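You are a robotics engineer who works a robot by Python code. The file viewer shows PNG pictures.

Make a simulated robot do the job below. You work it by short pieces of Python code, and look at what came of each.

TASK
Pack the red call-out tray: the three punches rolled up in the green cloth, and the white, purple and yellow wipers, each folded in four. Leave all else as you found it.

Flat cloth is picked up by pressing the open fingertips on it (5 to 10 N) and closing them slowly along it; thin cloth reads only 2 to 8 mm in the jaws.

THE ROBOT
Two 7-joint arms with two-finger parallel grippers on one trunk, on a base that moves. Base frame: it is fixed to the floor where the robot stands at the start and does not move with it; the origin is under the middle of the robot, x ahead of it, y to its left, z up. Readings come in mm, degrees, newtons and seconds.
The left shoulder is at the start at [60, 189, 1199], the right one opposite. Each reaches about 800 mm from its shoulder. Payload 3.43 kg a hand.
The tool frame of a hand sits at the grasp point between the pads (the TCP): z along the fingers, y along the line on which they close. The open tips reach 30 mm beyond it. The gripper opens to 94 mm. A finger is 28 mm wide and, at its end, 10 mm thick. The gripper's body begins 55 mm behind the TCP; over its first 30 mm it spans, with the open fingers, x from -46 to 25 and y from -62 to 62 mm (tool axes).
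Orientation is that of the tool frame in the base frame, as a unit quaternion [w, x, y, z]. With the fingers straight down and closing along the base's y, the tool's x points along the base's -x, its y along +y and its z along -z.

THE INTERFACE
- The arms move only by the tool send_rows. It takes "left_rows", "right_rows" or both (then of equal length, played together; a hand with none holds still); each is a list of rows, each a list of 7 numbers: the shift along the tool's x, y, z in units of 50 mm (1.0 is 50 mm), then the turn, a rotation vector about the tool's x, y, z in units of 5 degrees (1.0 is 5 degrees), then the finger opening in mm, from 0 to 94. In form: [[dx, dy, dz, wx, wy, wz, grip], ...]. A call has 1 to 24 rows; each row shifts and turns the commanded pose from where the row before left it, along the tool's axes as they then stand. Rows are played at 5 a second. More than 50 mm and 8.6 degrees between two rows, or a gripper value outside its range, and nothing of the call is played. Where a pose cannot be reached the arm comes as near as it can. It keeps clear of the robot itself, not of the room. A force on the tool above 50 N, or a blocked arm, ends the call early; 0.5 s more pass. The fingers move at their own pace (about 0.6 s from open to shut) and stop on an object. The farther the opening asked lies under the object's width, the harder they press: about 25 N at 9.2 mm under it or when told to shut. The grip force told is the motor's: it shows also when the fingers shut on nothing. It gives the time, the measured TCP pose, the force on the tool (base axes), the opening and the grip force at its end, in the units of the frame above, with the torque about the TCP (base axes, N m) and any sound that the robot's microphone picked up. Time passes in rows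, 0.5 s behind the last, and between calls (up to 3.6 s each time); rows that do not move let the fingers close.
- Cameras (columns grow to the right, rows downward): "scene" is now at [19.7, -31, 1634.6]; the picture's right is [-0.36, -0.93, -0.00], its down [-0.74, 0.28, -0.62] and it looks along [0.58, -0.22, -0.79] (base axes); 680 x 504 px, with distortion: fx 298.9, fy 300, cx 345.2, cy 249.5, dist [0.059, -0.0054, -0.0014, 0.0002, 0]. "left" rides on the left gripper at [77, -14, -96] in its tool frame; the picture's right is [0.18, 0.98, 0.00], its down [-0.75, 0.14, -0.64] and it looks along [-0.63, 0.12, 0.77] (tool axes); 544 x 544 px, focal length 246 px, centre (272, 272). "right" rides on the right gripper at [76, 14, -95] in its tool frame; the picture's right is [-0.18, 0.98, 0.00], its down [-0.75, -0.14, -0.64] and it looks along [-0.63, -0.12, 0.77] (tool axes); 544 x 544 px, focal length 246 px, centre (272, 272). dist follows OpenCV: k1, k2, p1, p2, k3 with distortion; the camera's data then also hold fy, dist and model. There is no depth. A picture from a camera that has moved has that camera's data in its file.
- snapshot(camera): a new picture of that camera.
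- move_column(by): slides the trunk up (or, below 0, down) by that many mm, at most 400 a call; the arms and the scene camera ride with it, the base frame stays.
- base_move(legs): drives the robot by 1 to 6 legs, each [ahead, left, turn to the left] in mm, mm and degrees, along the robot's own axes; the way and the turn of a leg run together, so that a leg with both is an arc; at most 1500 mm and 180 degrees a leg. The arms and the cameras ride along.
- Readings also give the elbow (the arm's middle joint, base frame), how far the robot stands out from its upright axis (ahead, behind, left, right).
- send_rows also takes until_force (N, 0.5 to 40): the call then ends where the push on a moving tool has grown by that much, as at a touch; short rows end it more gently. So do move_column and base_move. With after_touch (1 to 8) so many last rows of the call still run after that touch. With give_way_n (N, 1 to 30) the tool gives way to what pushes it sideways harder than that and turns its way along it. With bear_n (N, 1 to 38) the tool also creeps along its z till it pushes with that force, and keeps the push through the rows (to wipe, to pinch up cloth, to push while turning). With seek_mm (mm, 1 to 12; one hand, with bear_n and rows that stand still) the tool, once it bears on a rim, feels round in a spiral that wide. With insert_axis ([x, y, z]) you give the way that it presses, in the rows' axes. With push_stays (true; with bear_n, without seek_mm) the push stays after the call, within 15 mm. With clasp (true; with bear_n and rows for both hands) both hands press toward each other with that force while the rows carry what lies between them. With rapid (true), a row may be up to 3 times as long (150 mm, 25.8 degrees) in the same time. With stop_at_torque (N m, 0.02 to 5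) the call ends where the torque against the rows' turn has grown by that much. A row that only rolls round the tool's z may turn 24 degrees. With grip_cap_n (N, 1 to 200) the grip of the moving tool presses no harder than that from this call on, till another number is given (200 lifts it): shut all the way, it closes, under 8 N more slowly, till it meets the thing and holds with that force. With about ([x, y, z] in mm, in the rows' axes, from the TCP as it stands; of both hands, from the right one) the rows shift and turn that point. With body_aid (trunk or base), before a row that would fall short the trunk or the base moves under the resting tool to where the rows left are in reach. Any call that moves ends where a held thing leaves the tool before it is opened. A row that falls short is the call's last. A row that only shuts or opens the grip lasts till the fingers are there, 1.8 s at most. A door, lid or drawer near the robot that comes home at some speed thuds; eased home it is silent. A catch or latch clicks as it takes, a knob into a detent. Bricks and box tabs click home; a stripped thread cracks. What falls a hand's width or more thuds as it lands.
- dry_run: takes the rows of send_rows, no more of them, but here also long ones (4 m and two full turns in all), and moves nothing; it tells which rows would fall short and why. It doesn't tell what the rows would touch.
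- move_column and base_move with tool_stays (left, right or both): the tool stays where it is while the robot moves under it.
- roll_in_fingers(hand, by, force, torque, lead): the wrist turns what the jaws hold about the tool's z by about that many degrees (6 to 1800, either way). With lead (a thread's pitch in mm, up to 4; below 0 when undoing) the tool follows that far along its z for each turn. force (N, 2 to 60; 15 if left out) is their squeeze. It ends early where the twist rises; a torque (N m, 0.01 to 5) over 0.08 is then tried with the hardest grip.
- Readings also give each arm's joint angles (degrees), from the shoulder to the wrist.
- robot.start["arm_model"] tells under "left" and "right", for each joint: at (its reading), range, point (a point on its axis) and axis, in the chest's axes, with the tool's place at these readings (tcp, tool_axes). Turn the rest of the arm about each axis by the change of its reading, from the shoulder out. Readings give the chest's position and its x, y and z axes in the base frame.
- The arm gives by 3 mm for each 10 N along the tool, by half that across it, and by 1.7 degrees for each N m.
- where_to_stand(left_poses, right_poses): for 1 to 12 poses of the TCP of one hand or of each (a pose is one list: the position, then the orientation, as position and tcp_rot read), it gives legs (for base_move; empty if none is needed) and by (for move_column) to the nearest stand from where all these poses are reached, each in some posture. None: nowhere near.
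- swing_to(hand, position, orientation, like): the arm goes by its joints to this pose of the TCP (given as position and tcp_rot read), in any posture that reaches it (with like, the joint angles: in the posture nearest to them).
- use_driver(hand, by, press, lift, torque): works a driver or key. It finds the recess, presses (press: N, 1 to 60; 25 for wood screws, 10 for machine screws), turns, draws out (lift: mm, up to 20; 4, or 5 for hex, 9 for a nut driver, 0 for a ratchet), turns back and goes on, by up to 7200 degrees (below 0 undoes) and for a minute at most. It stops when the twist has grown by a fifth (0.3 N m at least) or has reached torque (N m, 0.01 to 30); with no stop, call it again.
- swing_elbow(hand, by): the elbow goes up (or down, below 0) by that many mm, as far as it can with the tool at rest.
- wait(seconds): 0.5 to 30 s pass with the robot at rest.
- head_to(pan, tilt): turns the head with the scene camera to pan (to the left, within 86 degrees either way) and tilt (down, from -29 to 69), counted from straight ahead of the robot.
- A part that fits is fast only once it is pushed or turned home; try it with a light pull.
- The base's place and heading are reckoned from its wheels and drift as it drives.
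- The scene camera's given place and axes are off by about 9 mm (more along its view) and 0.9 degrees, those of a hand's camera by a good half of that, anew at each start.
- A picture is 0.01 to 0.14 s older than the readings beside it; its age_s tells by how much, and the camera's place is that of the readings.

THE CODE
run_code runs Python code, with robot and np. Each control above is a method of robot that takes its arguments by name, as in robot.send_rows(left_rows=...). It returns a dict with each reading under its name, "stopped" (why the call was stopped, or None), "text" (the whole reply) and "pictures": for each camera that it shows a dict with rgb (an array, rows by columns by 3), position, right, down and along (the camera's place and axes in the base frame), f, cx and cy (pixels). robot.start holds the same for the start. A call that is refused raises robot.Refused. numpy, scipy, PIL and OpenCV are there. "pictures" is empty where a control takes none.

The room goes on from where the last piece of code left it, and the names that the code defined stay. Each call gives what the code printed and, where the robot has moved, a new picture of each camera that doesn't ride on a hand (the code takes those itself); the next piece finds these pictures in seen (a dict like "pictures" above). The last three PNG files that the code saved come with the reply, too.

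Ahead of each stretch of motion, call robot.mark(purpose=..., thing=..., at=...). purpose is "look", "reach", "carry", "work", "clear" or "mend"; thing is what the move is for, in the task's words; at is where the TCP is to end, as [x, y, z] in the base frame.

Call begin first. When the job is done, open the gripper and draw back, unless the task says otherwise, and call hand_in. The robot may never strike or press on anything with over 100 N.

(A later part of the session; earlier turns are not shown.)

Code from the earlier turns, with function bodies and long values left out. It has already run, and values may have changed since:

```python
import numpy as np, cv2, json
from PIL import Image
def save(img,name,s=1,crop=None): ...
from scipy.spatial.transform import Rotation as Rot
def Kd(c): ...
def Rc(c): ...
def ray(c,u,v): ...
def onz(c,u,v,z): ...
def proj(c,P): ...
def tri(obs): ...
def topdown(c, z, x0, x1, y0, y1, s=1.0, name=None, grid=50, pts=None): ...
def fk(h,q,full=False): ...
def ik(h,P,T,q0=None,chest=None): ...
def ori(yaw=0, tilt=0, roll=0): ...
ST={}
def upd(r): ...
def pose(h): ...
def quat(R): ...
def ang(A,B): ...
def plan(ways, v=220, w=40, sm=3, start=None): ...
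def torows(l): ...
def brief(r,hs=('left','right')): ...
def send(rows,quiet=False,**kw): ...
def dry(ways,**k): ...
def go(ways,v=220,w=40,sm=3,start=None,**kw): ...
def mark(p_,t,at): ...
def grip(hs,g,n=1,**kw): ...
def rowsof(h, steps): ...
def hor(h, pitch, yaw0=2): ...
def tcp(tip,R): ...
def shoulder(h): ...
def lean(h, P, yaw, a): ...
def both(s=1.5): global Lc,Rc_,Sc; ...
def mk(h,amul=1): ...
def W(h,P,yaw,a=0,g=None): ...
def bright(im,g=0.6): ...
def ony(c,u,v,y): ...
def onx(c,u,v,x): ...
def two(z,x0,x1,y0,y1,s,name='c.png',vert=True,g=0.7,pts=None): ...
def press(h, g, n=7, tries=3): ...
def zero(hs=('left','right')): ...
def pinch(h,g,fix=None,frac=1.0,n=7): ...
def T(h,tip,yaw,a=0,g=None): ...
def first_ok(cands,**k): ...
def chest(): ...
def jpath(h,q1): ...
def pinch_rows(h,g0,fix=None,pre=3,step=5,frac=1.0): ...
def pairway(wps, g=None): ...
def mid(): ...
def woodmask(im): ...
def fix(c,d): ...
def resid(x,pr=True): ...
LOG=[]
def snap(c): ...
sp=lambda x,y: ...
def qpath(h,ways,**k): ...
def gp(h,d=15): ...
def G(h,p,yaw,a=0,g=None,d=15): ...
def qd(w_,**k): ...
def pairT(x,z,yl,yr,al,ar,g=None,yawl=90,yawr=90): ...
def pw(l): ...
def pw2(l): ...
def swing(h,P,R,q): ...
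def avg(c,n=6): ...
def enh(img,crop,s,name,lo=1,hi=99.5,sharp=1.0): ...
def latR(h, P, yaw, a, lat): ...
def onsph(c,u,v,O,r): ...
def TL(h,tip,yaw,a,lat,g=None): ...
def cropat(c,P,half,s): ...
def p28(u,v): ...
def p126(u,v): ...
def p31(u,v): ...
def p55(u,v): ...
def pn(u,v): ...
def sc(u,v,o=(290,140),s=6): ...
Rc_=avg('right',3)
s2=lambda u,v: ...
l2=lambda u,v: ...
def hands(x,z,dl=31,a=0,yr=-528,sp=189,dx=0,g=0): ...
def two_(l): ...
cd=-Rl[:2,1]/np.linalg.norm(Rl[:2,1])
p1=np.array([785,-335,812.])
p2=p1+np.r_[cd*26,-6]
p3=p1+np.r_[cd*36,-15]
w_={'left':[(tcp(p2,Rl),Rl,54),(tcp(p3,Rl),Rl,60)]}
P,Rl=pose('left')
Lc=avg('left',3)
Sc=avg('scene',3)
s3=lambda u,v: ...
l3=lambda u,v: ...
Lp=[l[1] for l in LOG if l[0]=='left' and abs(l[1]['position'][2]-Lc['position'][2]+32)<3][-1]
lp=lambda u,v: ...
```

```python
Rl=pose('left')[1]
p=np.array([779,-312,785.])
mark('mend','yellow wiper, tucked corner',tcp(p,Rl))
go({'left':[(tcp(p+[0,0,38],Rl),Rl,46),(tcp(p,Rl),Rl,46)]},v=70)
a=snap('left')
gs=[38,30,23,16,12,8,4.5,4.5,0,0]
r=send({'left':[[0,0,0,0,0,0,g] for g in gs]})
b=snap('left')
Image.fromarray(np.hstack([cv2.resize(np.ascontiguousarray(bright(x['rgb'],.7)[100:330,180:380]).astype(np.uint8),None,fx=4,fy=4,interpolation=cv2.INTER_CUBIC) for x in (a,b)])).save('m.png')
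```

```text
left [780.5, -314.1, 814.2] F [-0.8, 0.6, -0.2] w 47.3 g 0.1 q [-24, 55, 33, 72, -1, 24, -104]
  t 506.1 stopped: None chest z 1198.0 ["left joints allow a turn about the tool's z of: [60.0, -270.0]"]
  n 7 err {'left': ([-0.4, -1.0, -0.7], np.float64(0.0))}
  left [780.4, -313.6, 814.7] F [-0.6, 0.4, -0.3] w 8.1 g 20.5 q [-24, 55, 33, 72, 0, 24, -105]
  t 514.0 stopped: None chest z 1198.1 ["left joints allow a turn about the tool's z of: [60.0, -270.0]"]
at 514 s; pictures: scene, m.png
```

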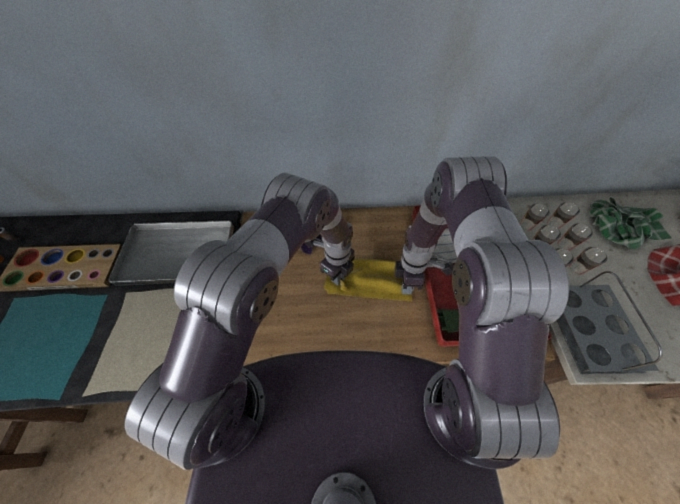

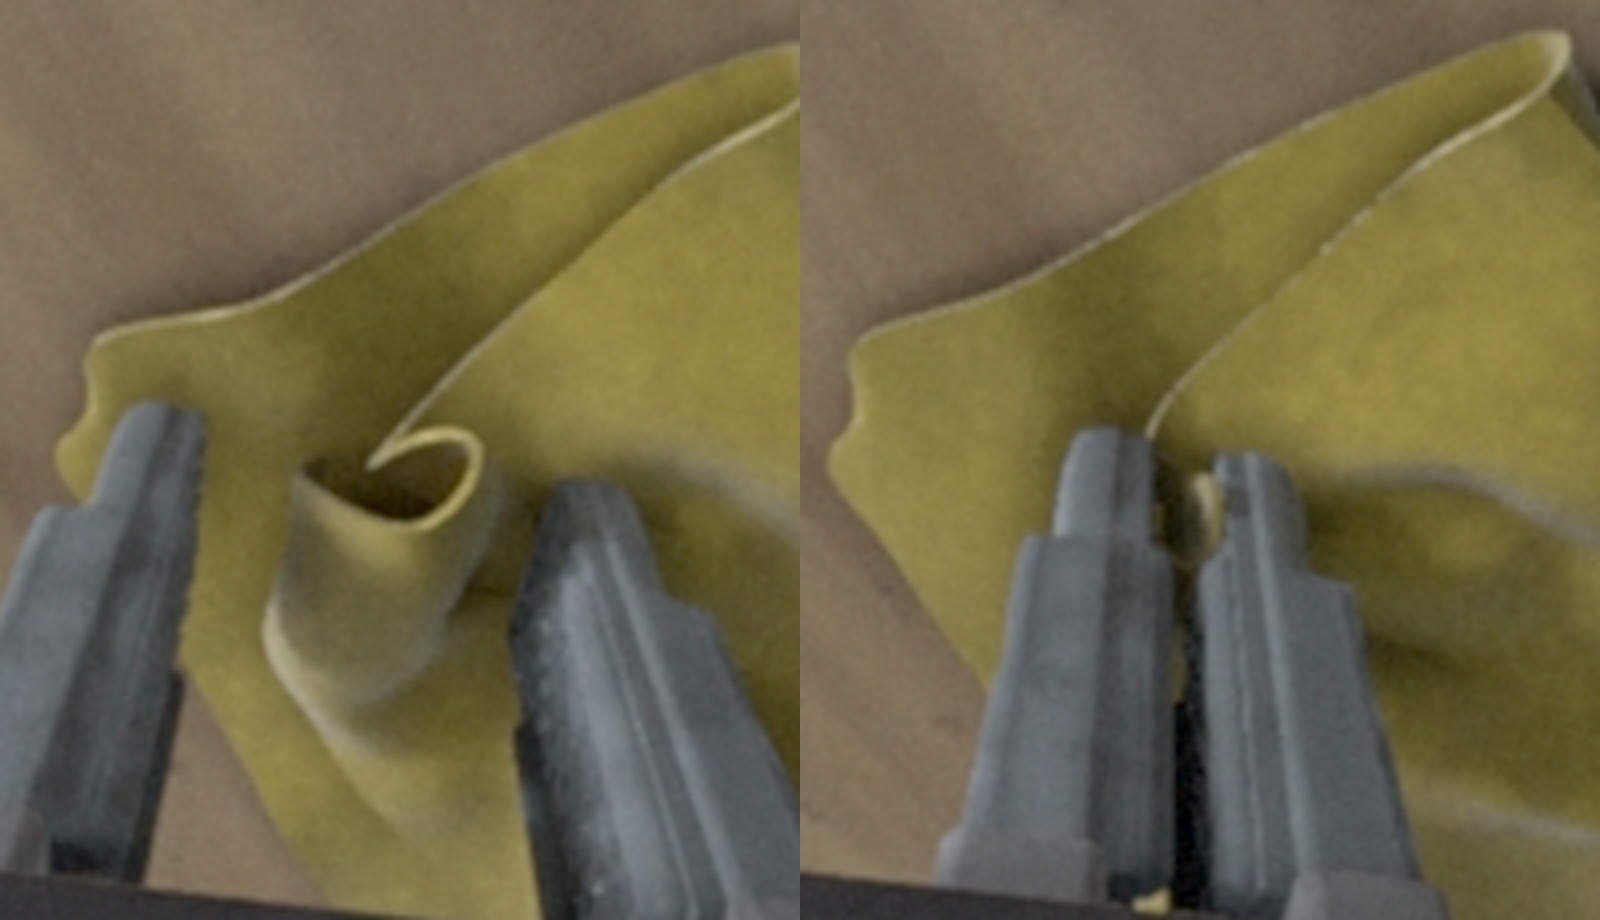

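```python
def tiltto(R,d,a):
    d=np.array(d,float)/np.linalg.norm(d)
    return Rot.from_rotvec(np.array([d[1],-d[0],0])*np.radians(a)).as_matrix()@R
R1=tiltto(ori(-130),cd,20)
w_={'left':[(tcp([790,-316,815],Rl),Rl,0),(tcp([798,-318,836],R1),R1,0)]}
t=qd(w_,v=60,w=25);print(t)
if 'short' not in t:
    go(w_,v=60,w=25)
    Lc=avg('left',3);Sc=avg('scene',3);Rc_=snap('right')
    enh(Lc['rgb'],(150,60,460,330),4,'l.png',sharp=1.2)
    enh(Sc['rgb'],(315,240,425,305),11,'s.png')
```

```text
every row is in reach
  left [806.1, -324.6, 863.7] F [-1.0, 0.4, -0.7] w 3.3 g 8.6 q [-26, 67, 12, 65, -6, 56, -100]
  t 516.4 stopped: None chest z 1198.0 ["left joints allow a turn about the tool's z of: [70.0, -270.0]"]
  n 8 err {'left': ([0.2, -0.0, -0.5], np.float64(0.2))}
at 516 s; pictures: scene, l.png, s.png
```

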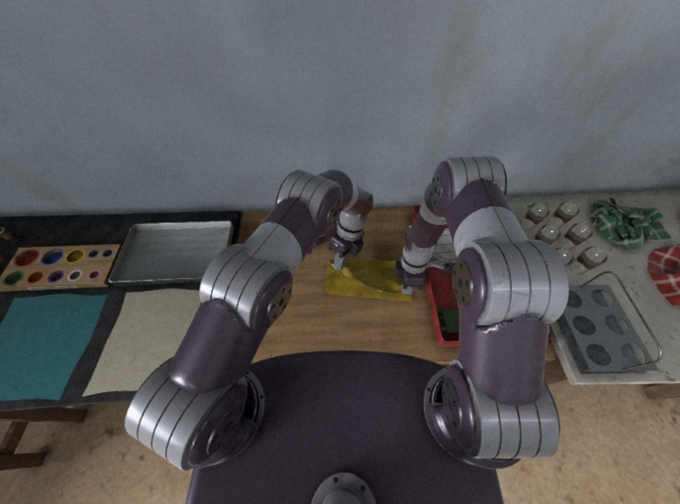

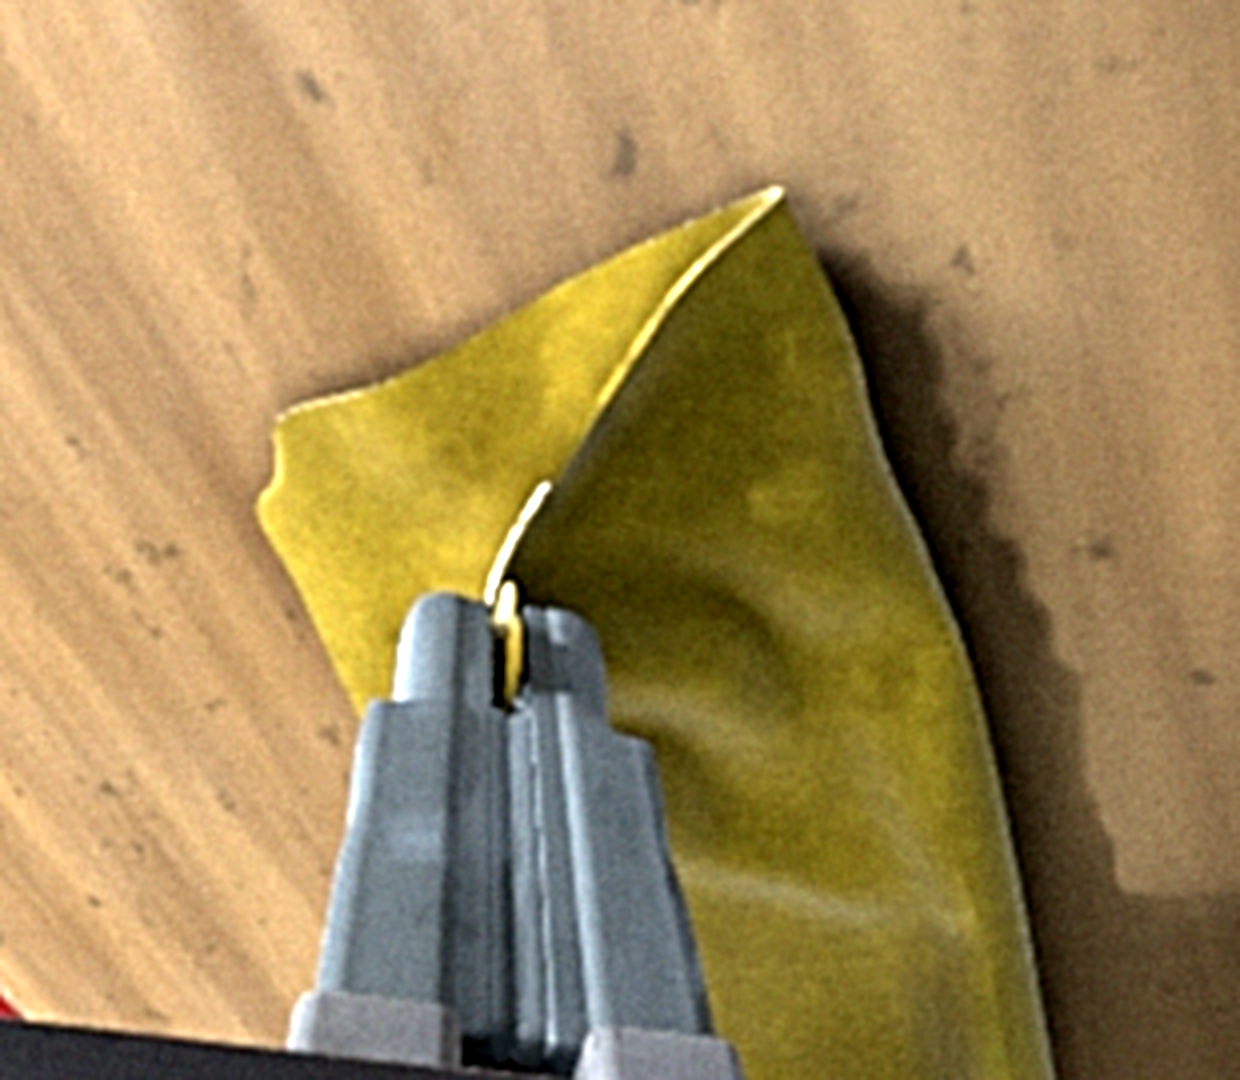

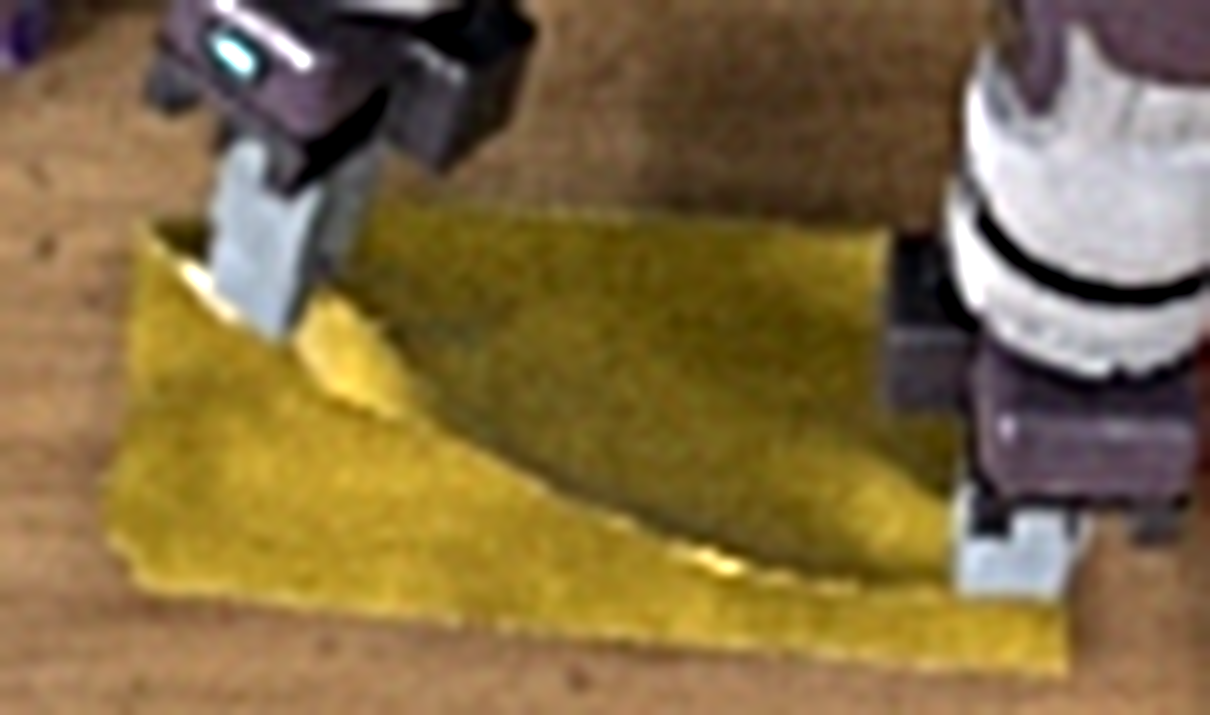

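```python
R2=tiltto(ori(-132),cd,17)
w_={'left':[(tcp([783,-303,820],R2),R2,0)]}
t=qd(w_,v=50,w=25);print(t)
if 'short' not in t:
    go(w_,v=50,w=25)
    a=snap('left')
    grip('left',56,2)
    Lc=avg('left',3);Sc=avg('scene',3)
    enh(a['rgb'],(150,60,460,330),3,'m.png',sharp=1.2)
    enh(Lc['rgb'],(150,60,460,330),4,'l.png',sharp=1.2)
    enh(Sc['rgb'],(315,240,425,305),11,'s.png')
```

```text
every row is in reach
  left [789.5, -309.1, 849.5] F [-0.9, 0.5, -0.6] w 3.3 g 8.6 q [-25, 64, 13, 74, -6, 45, -102]
  t 517.9 stopped: None chest z 1198.0 ["left joints allow a turn about the tool's z of: [70.0, -270.0]"]
  n 5 err {'left': ([-0.2, -0.5, 0.8], np.float64(0.4))}
  left [789.5, -309.2, 849.1] F [-1.0, 0.4, -0.4] w 56.1 g 0.1 q [-25, 64, 13, 74, -6, 45, -102]
  t 518.6 stopped: None chest z 1198.0 ["left joints allow a turn about the tool's z of: [70.0, -270.0]"]
at 519 s; pictures: scene, m.png, l.png, s.png
```

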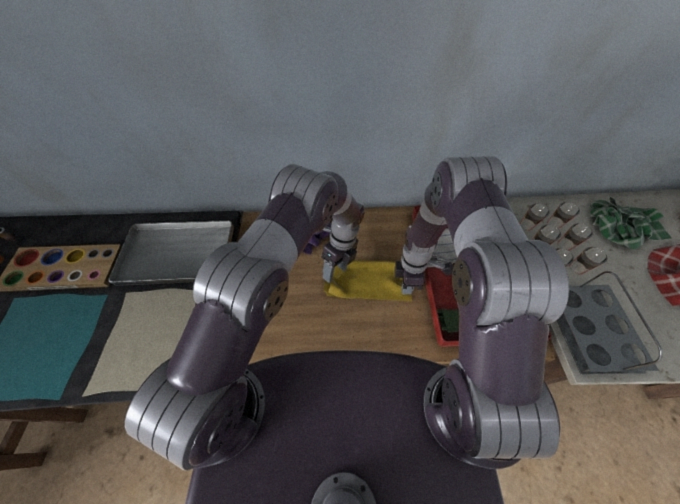

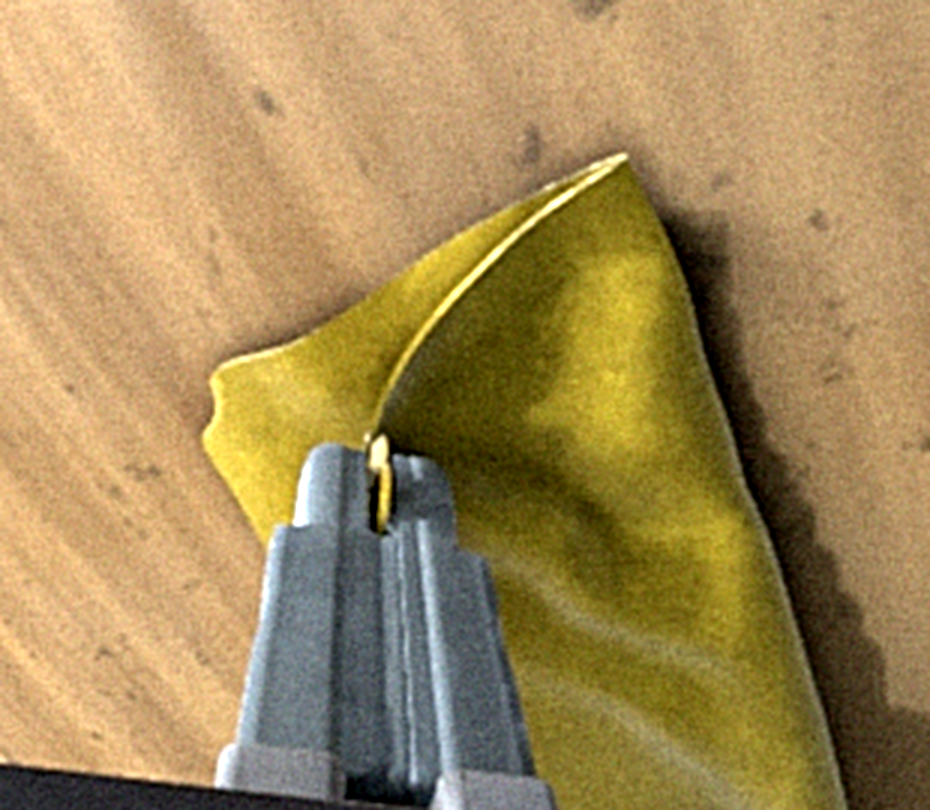

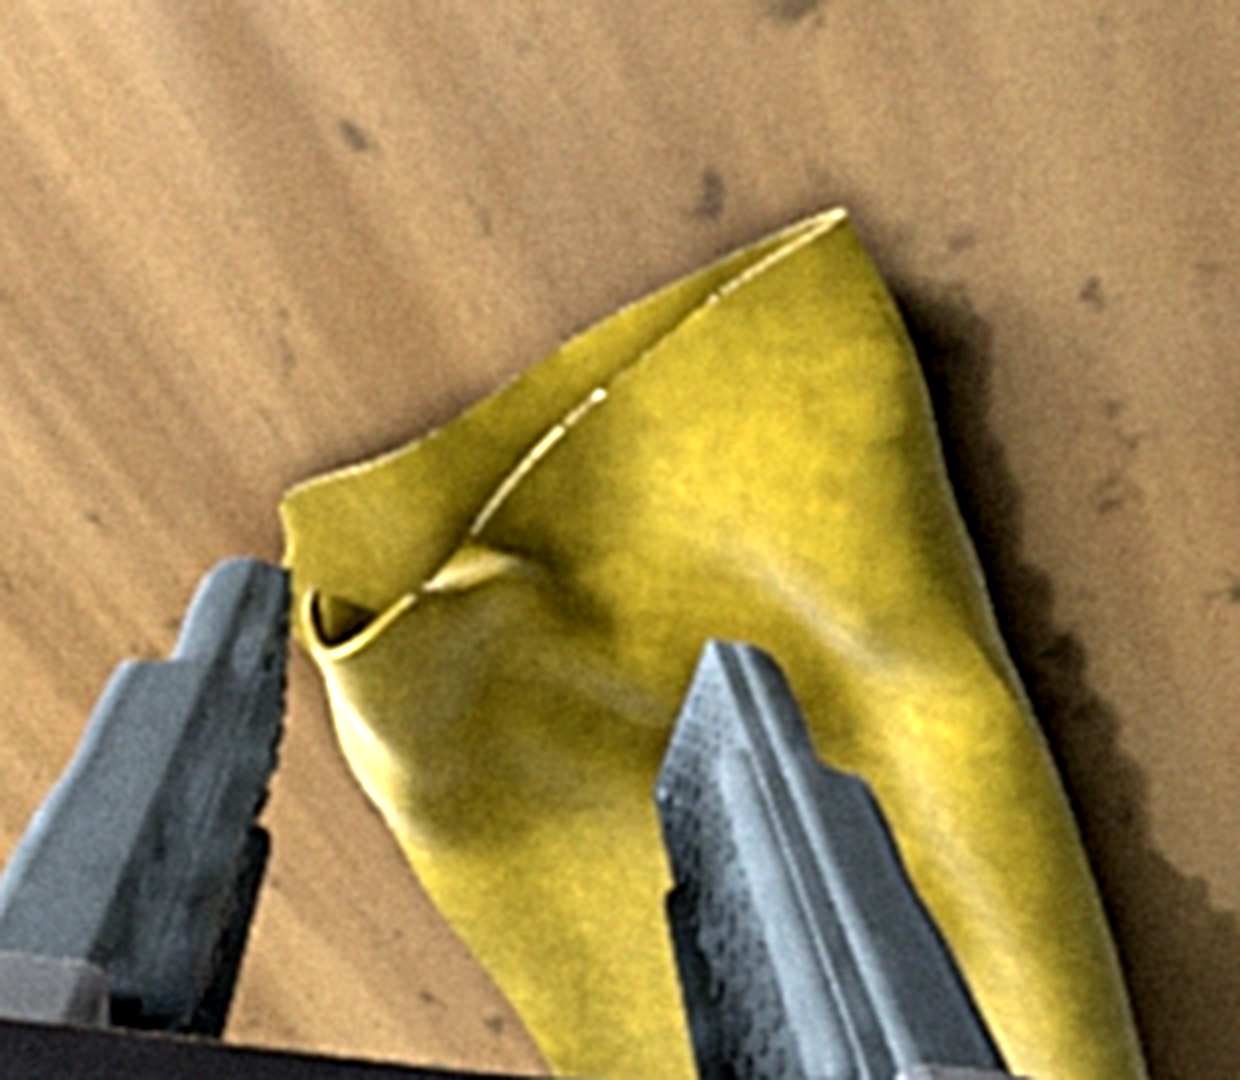

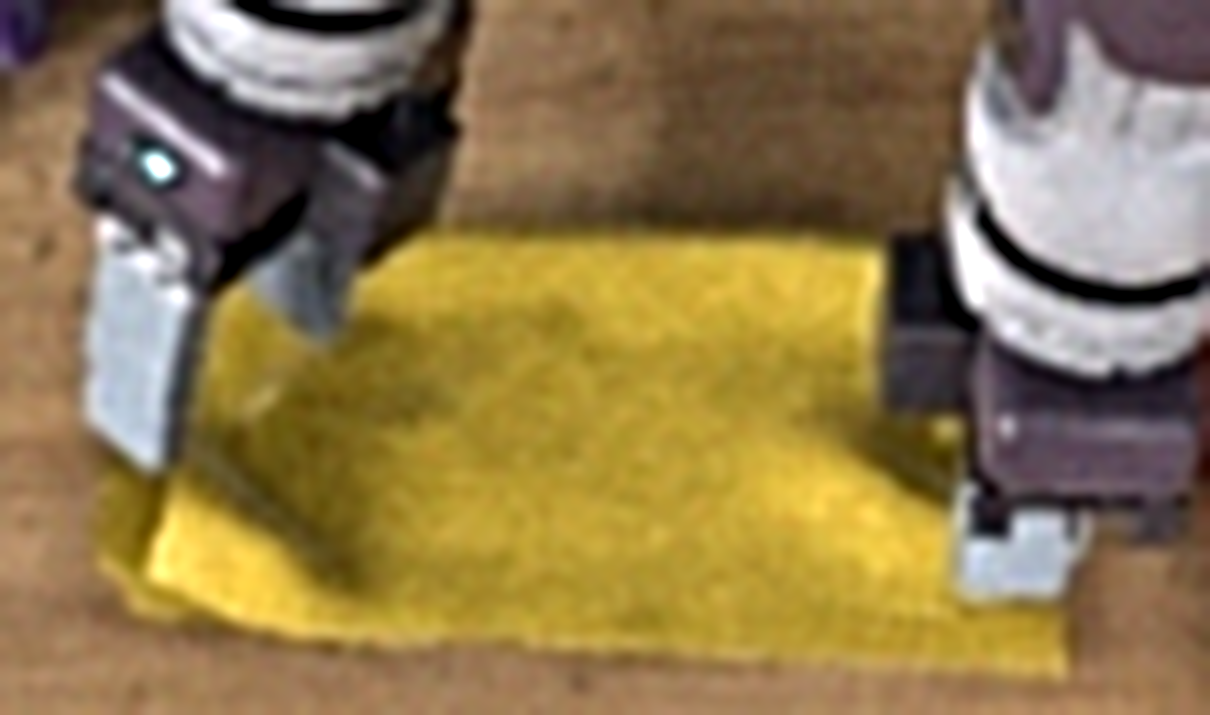

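```python
cands=[]
for i,l in enumerate(LOG):
    if l[0] in('left','right'):
        c=l[1]
        pts=[proj(c,np.array(p)) for p in [(880,-130,785),(880,-300,785),(1060,-130,785),(1060,-300,785)]]
        ok=sum(0<p[0]<544 and 0<p[1]<330 for p in pts)
        if ok>=3: cands.append((i,l[0],ok,c['position'].round().tolist()))
print(cands)
sidx=[i for i,l in enumerate(LOG) if l[0]=='scene']
print(sidx[-30:])
```

```text
Traceback (most recent call last):
  File "code184", line 6, in <module>
    ok=sum(0<p[0]<544 and 0<p[1]<330 for p in pts)
  File "code184", line 6, in <genexpr>
    ok=sum(0<p[0]<544 and 0<p[1]<330 for p in pts)
           ^^^^^^^^^^
ValueError: The truth value of an array with more than one element is ambiguous. Use a.any() or a.all()
at 519 s; pictures: none, as the robot has not moved
```

```python
cands=[]
for i,l in enumerate(LOG):
    if l[0] in('left','right'):
        c=l[1]
        pts=[np.ravel(proj(c,np.array(p))) for p in [(880,-130,785),(880,-300,785),(1060,-130,785),(1060,-300,785),(970,-200,785)]]
        ok=sum(0<p[0]<544 and 0<p[1]<310 for p in pts)
        if ok>=3: cands.append((i,l[0],ok,c['position'].round().tolist()))
for c_ in cands: print(c_)
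sidx=[i for i,l in enumerate(LOG) if l[0]=='scene']
print(sidx[-30:])
```

```text
(1, 'right', np.int64(4), [778.0, -342.0, 1020.0])
(4, 'right', np.int64(4), [778.0, -342.0, 1020.0])
(6, 'left', np.int64(5), [653.0, -217.0, 1218.0])
(7, 'right', np.int64(5), [601.0, -618.0, 960.0])
(9, 'left', np.int64(5), [653.0, -217.0, 1218.0])
(10, 'right', np.int64(5), [601.0, -618.0, 960.0])
(12, 'left', np.int64(5), [721.0, -337.0, 1292.0])
(13, 'right', np.int64(5), [601.0, -618.0, 960.0])
(15, 'left', np.int64(5), [721.0, -337.0, 1292.0])
(16, 'right', np.int64(5), [601.0, -618.0, 960.0])
(18, 'left', np.int64(5), [722.0, -337.0, 1292.0])
(19, 'right', np.int64(5), [546.0, -405.0, 982.0])
(21, 'left', np.int64(5), [723.0, -336.0, 1292.0])
(22, 'right', np.int64(5), [601.0, -366.0, 916.0])
(24, 'left', np.int64(5), [755.0, -300.0, 1188.0])
(25, 'right', np.int64(5), [683.0, -531.0, 1144.0])
(27, 'left', np.int64(5), [847.0, -300.0, 1012.0])
(28, 'right', np.int64(4), [754.0, -532.0, 953.0])
(31, 'right', np.int64(4), [637.0, -522.0, 876.0])
(34, 'right', np.int64(5), [622.0, -538.0, 961.0])
(41, 'right', np.int64(5), [785.0, -617.0, 1200.0])
(59, 'left', np.int64(5), [699.0, -335.0, 1270.0])
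(62, 'left', np.int64(5), [804.0, -267.0, 1313.0])
(71, 'left', np.int64(5), [804.0, -267.0, 1313.0])
(72, 'left', np.int64(5), [804.0, -267.0, 1313.0])
(73, 'left', np.int64(5), [804.0, -267.0, 1313.0])
(83, 'left', np.int64(5), [814.0, -72.0, 1014.0])
(95, 'left', np.int64(5), [701.0, -240.0, 1187.0])
(96, 'right', np.int64(5), [760.0, -519.0, 1195.0])
(101, 'left', np.int64(4), [742.0, -162.0, 1147.0])
(102, 'right', np.int64(5), [808.0, -517.0, 1176.0])
(226, 'left', np.int64(3), [830.0, -263.0, 986.0])
(227, 'left', np.int64(3), [830.0, -263.0, 986.0])
(228, 'left', np.int64(3), [830.0, -263.0, 986.0])
(251, 'left', np.int64(3), [823.0, -240.0, 1187.0])
(252, 'right', np.int64(5), [831.0, -594.0, 1197.0])
(258, 'left', np.int64(3), [822.0, -240.0, 1187.0])
(259, 'left', np.int64(3), [822.0, -240.0, 1187.0])
(260, 'left', np.int64(3), [822.0, -240.0, 1187.0])
(261, 'right', np.int64(5), [831.0, -594.0, 1197.0])
(262, 'right', np.int64(5), [831.0, -594.0, 1197.0])
(263, 'right', np.int64(5), [831.0, -594.0, 1197.0])
[212, 213, 220, 221, 222, 223, 224, 225, 236, 237, 238, 239, 246, 253, 254, 255, 256, 257, 266, 269, 272, 276, 277, 278, 284, 285, 286, 292, 293, 294]
at 519 s; pictures: none, as the robot has not moved
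```

```python
out=[]
for i in [27,83,101,62,95,251]:
    c=LOG[i][1]
    topdown(dict(c,rgb=bright(c['rgb'],.6)),790,850,1080,-320,-90,2.2,'/tmp/a.bmp');out.append(np.array(Image.open('/tmp/a.bmp')))
Image.fromarray(np.vstack([np.hstack(out[:3]),np.hstack(out[3:])])).save('m.png')
save(bright(LOG[83][1]['rgb'],.6),'a.png',2)
save(bright(LOG[27][1]['rgb'],.6),'b.png',2)
```

```text
at 519 s; pictures: m.png, a.png, b.png
```

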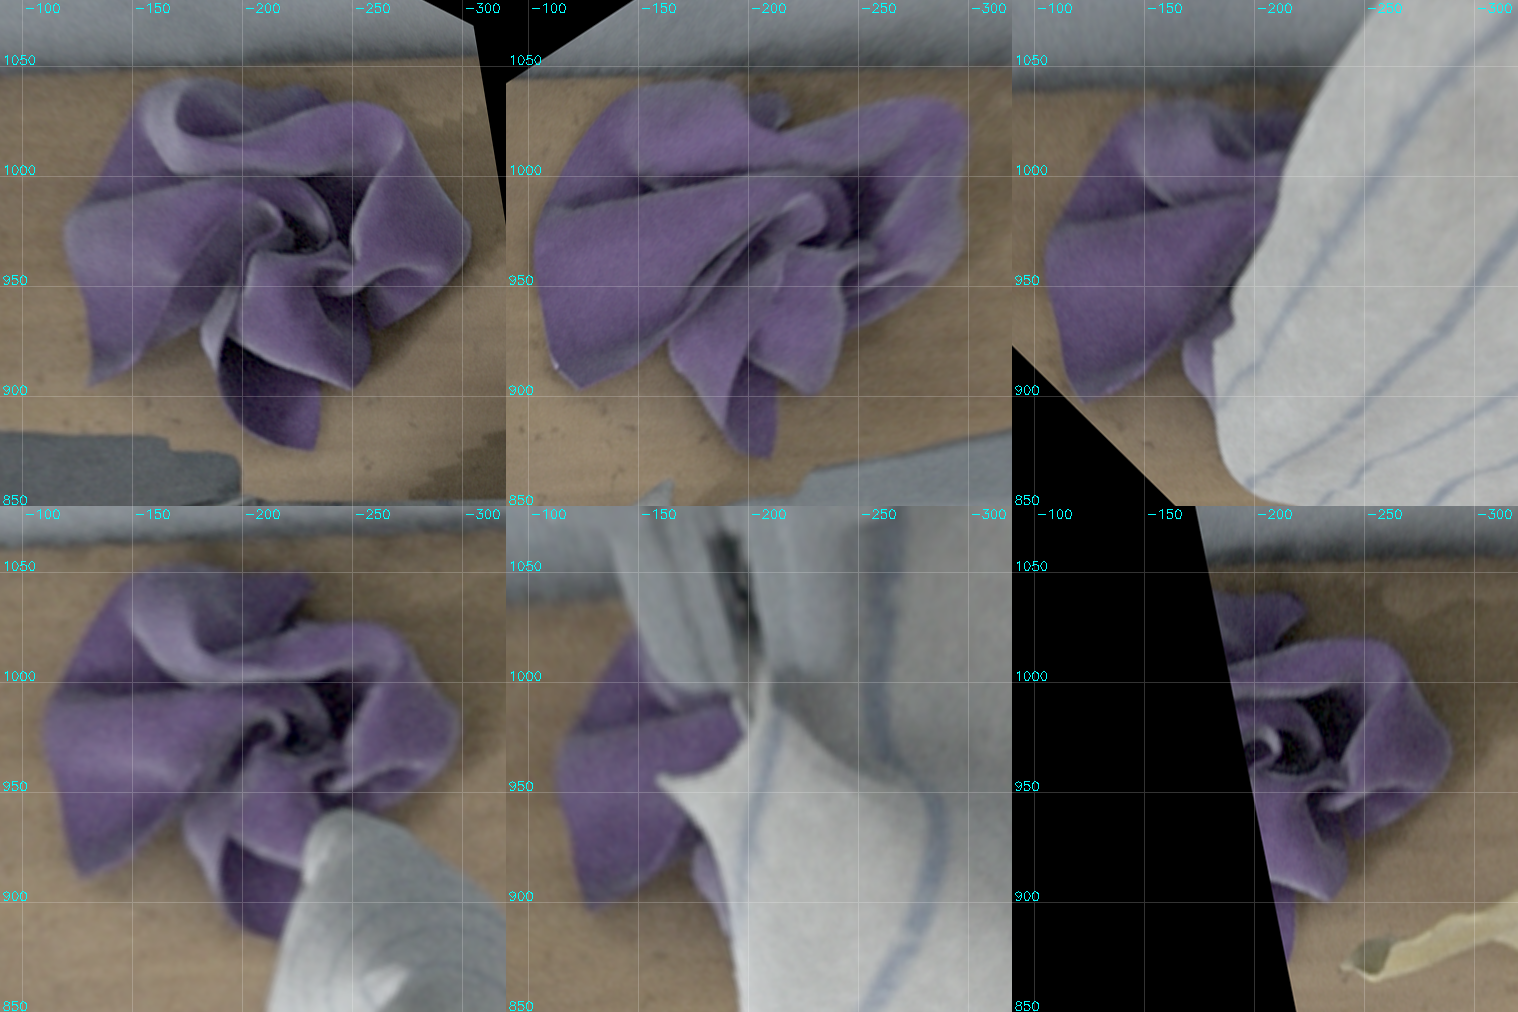

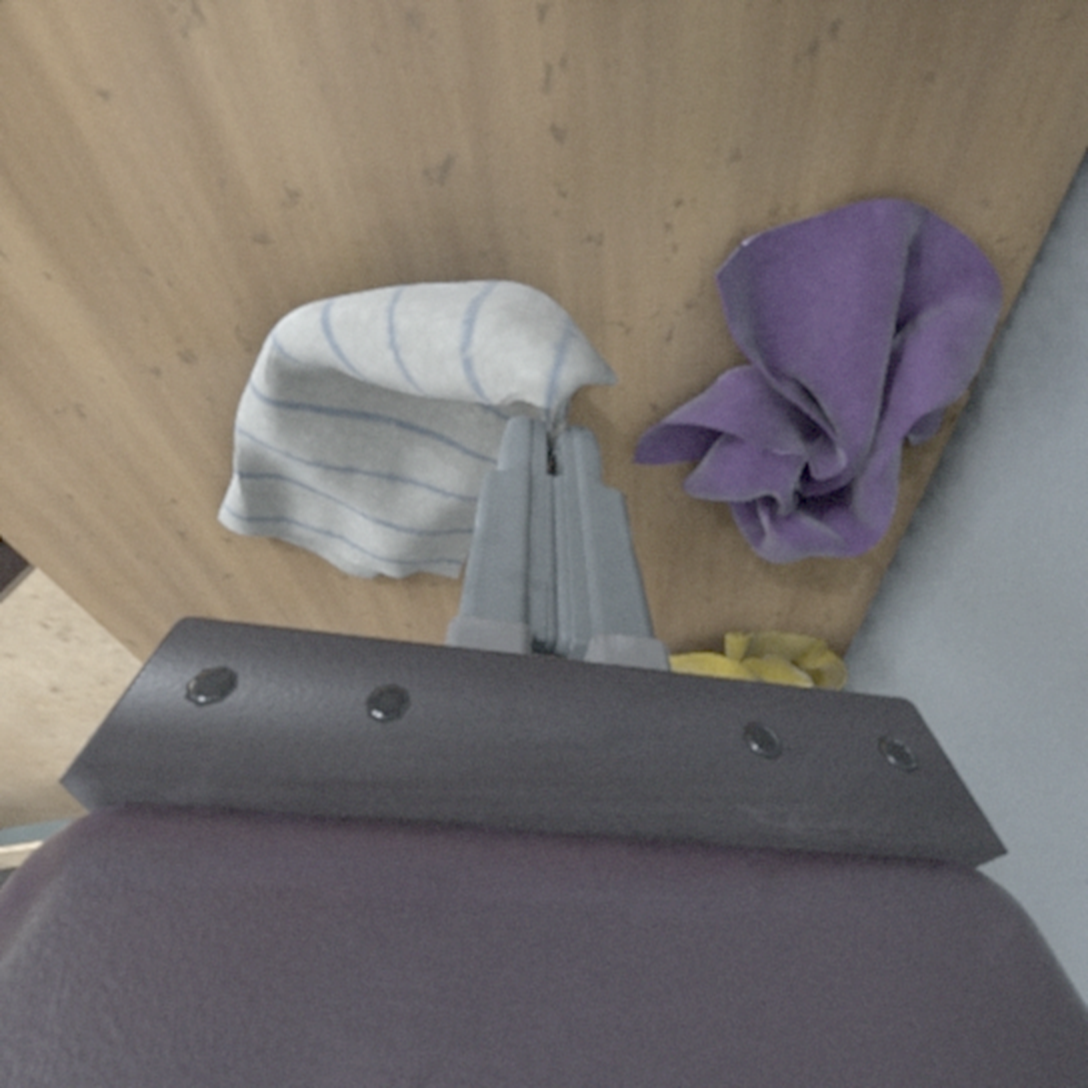

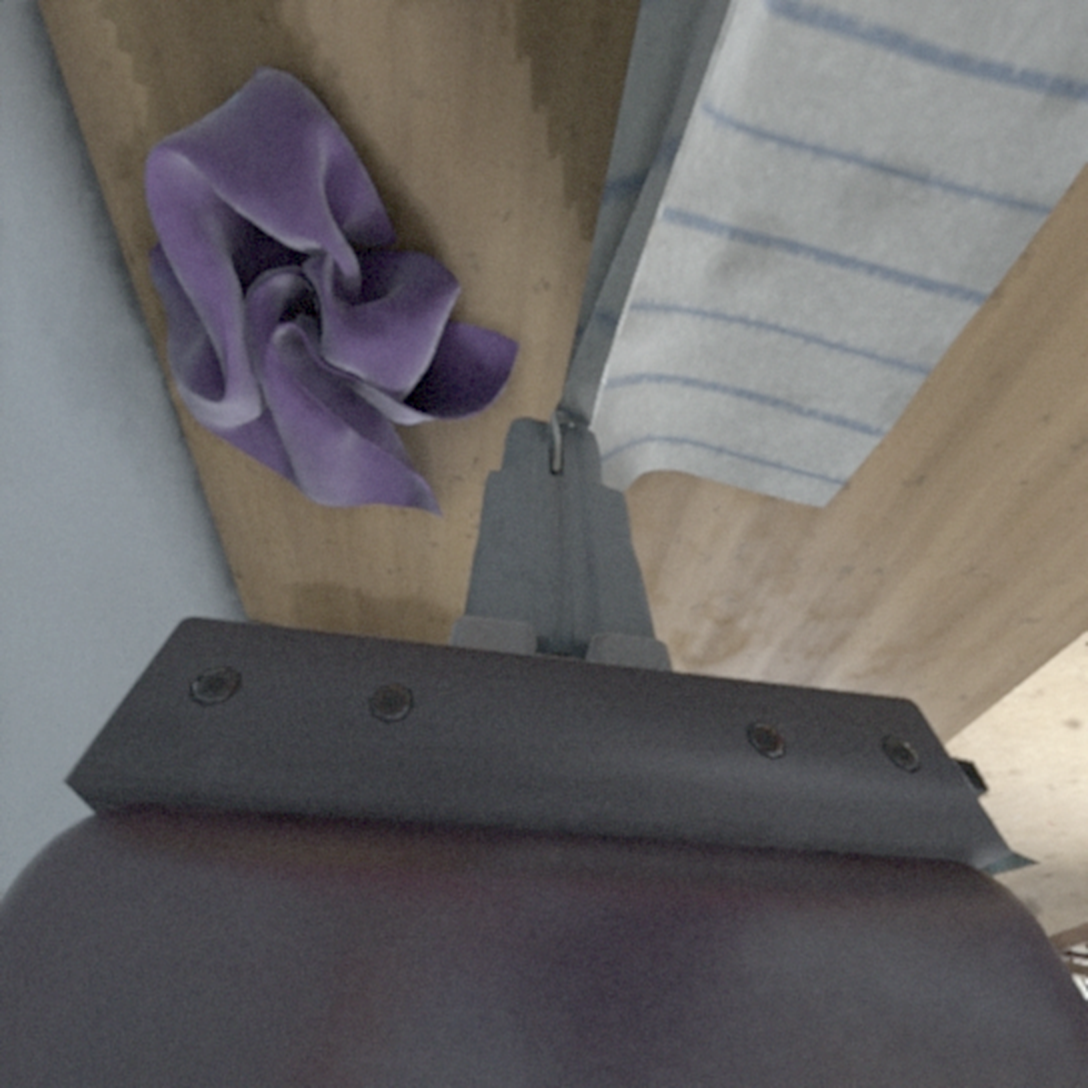

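```python
Pl,Rl=pose('left')
w_={'left':[(Pl+[0,4,14],Rl,56),T('left',(810,-265,880),-122,-6,50),T('left',(870,-140,915),-90,0,44)],
    'right':[T('right',(720,-522,796),86,-8,38),T('right',(726,-524,832),76,-7,40),T('right',(762,-528,836),-4,-2,40)]}
t=qd(w_,v=[50,120,150]);print(t)
if 'short' not in t:
    mark('reach','yellow wiper, right end of the strip',w_['right'][-1][0])
    go(w_,v=[50,120,150])
    both(2);Rc_=avg('right',3);Sc=avg('scene',3)
    topdown(dict(Rc_,rgb=bright(Rc_['rgb'],.7)),782,690,880,-600,-400,5,'c.png',grid=25,pts=[pose('right')[0]])
    topdown(Sc,782,660,920,-620,-230,3,'s.png',grid=50)
    save(bright(Rc_['rgb'],.8),'r.png',2)
```

```text
every row is in reach
  left [869.7, -139.4, 944.8] F [-0.2, 0.1, 0.0] w 44.0 g 0.1 q [2, 47, 14, 84, 0, 35, -91]
  right [762.8, -527.2, 866.4] F [-0.2, 0.9, -2.2] w 38.5 g 0.0 q [0, 39, 37, 90, 0, 16, 4]
  t 522.8 stopped: None chest z 1198.0 ["left joints allow a turn about the tool's z of: [80.0, -260.0]", "right joints allow a turn about the tool's z of: [160.0, -170.0]"]
  n 17 err {'left': ([-0.3, 0.6, -0.2], np.float64(0.2)), 'right': ([-0.2, 0.8, 0.4], np.float64(0.4))}
at 523 s; pictures: scene, c.png, s.png, r.png
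```

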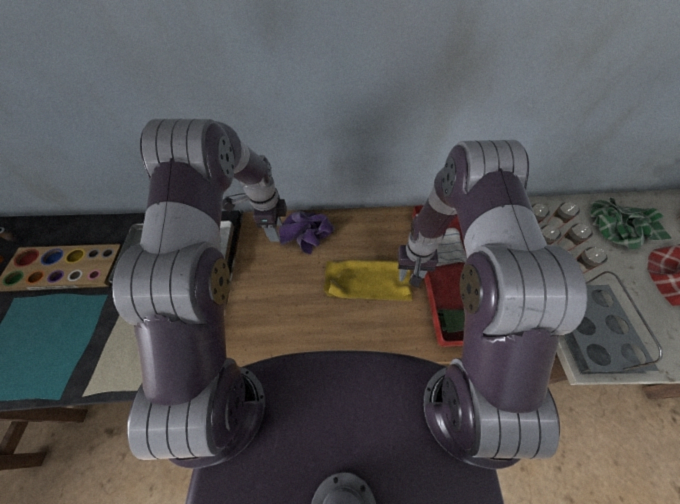

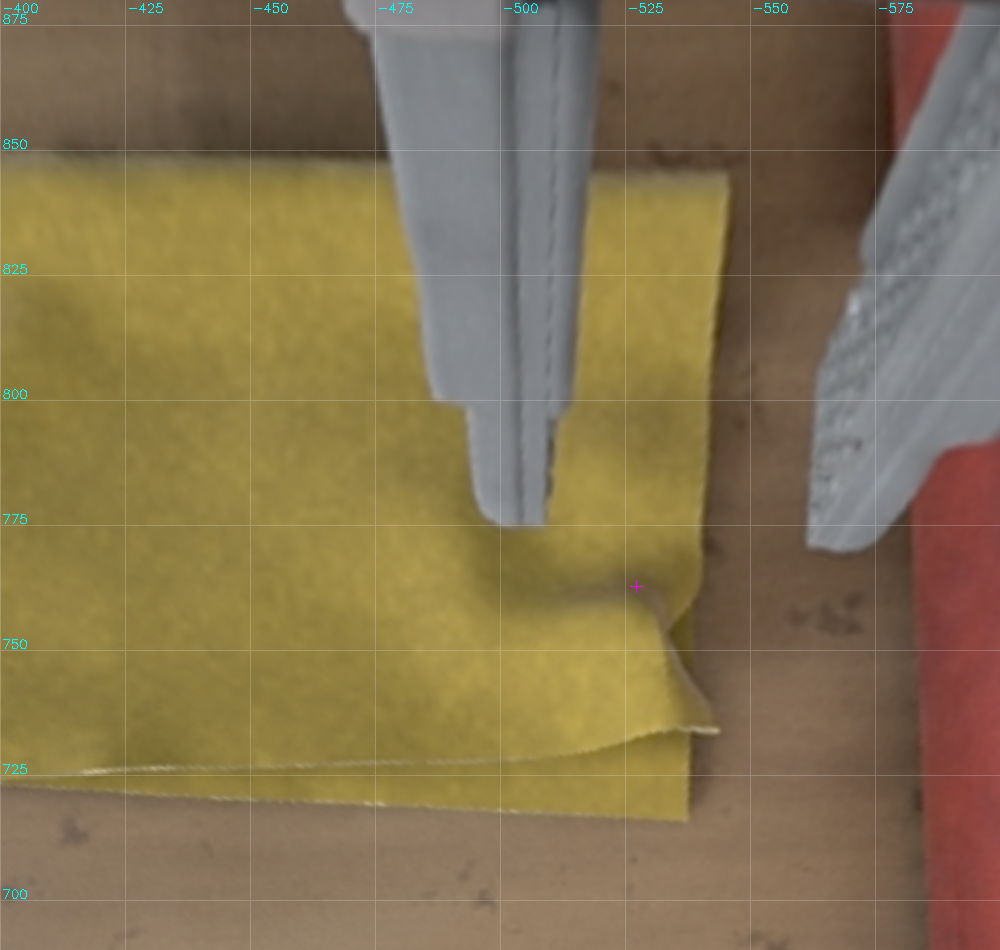

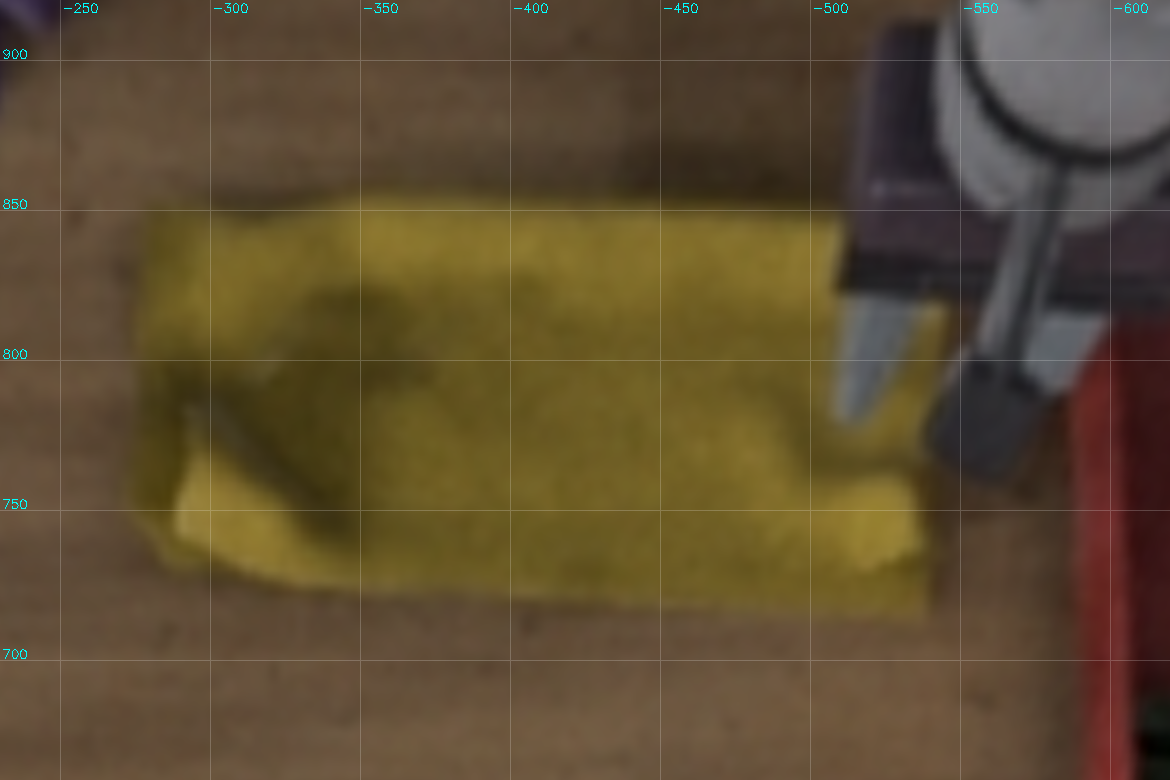

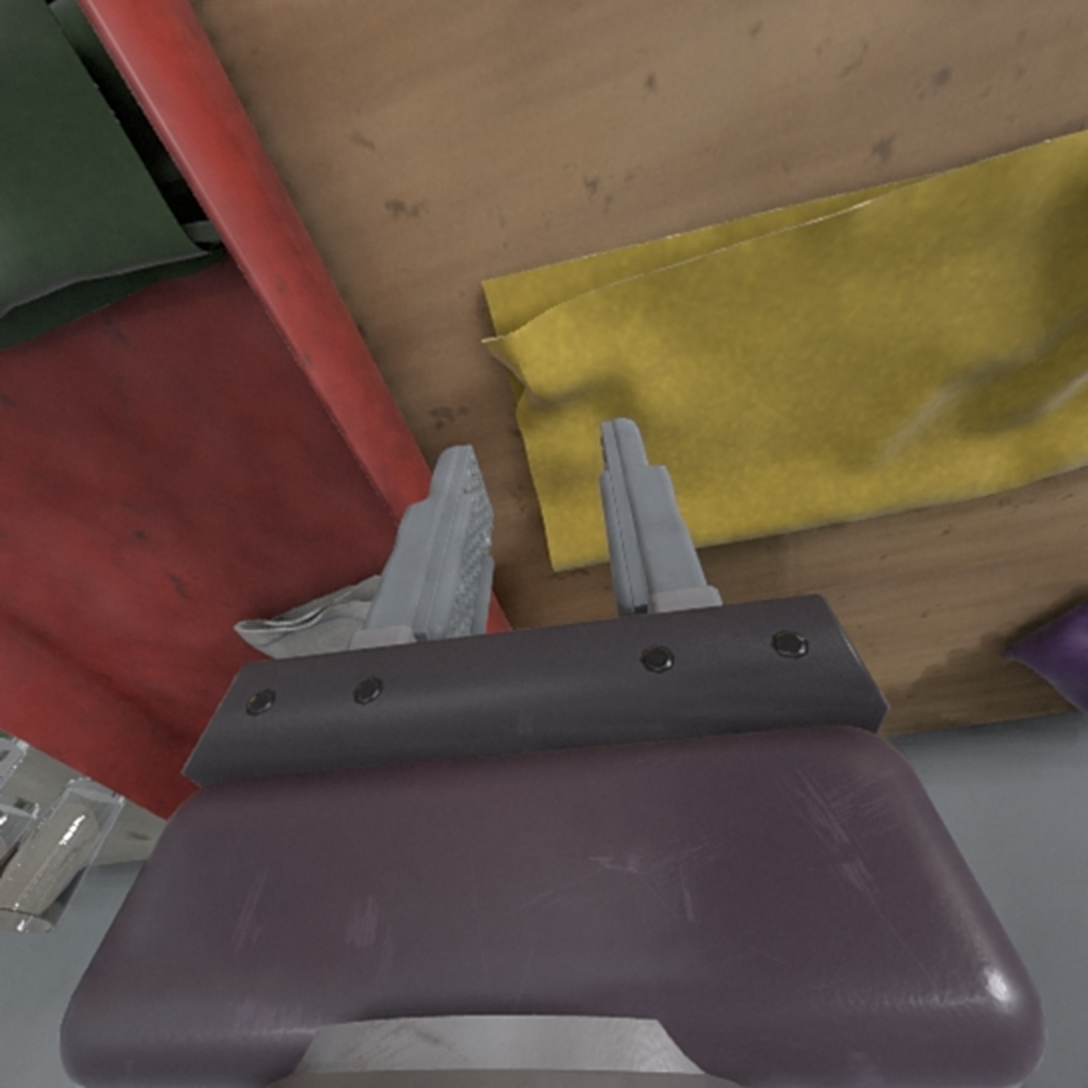

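```python
R=ori(-3.4,0,3)
tip=np.array([769,-523.5,786.])
mark('reach','yellow wiper, right end of the strip',tcp([769,-505,782],R))
go({'right':[(tcp(tip,R),R,40)]},v=90)
zero(['right']);press('right',40,6);print(ST['right_torque'])
a=snap('right')
def slowpinch(h,g0,fix=None,n=6,frac=1.0,step=4):
    gs=list(np.arange(g0-step,6.9,-step));gs=[g for g in gs if g>=7.5]+[4.5]
    st=[];g=g0
    for x in gs:
        st.append((np.zeros(3) if fix is None else np.array(fix,float)*frac*(g-x)/2,float(x)));g=x
    st+=[((0,0,0),4.5)]
    return send({h:rowsof(h,st)},bear_n=n)
fx=R[:,1].copy();fx[2]=0
slowpinch('right',40,fx,6)
b=snap('right')
def pair(*cs,crop=(170,120,370,330),s=3.6,g=.8,name='m.png'):
    Image.fromarray(np.hstack([cv2.resize(np.ascontiguousarray(bright(x['rgb'],g)[crop[1]:crop[3],crop[0]:crop[2]]).astype(np.uint8),None,fx=s,fy=s,interpolation=cv2.INTER_CUBIC) for x in cs])).save(name)
pair(a,b)
```

```text
right [768.8, -525.6, 815.6] F [-0.1, 0.6, -2.5] w 38.5 g 0.1 q [1, 46, 41, 82, 16, 11, -14]
  t 524.2 stopped: None chest z 1198.1 ["right joints allow a turn about the tool's z of: [210.0, -160.0]"]
  n 5 err {'right': ([-0.1, -0.5, -0.4], np.float64(0.3))}
  right [769.4, -525.1, 811.4] F [-0.9, 0.5, 6.1] w 38.5 g 0.1 q [1, 47, 41, 82, 15, 10, -13]
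  t 525.0 stopped: None chest z 1198.5 ["right joints allow a turn about the tool's z of: [220.0, -160.0]"]
[-0.23, 0.1, -0.03]
  right [771.6, -507.8, 811.7] F [-0.6, -1.4, 5.0] w 7.7 g 11.5 q [-2, 47, 41, 81, 16, 10, -12]
  t 527.2 stopped: None chest z 1198.3 ["right joints allow a turn about the tool's z of: [220.0, -170.0]"]
at 527 s; pictures: scene, m.png
```

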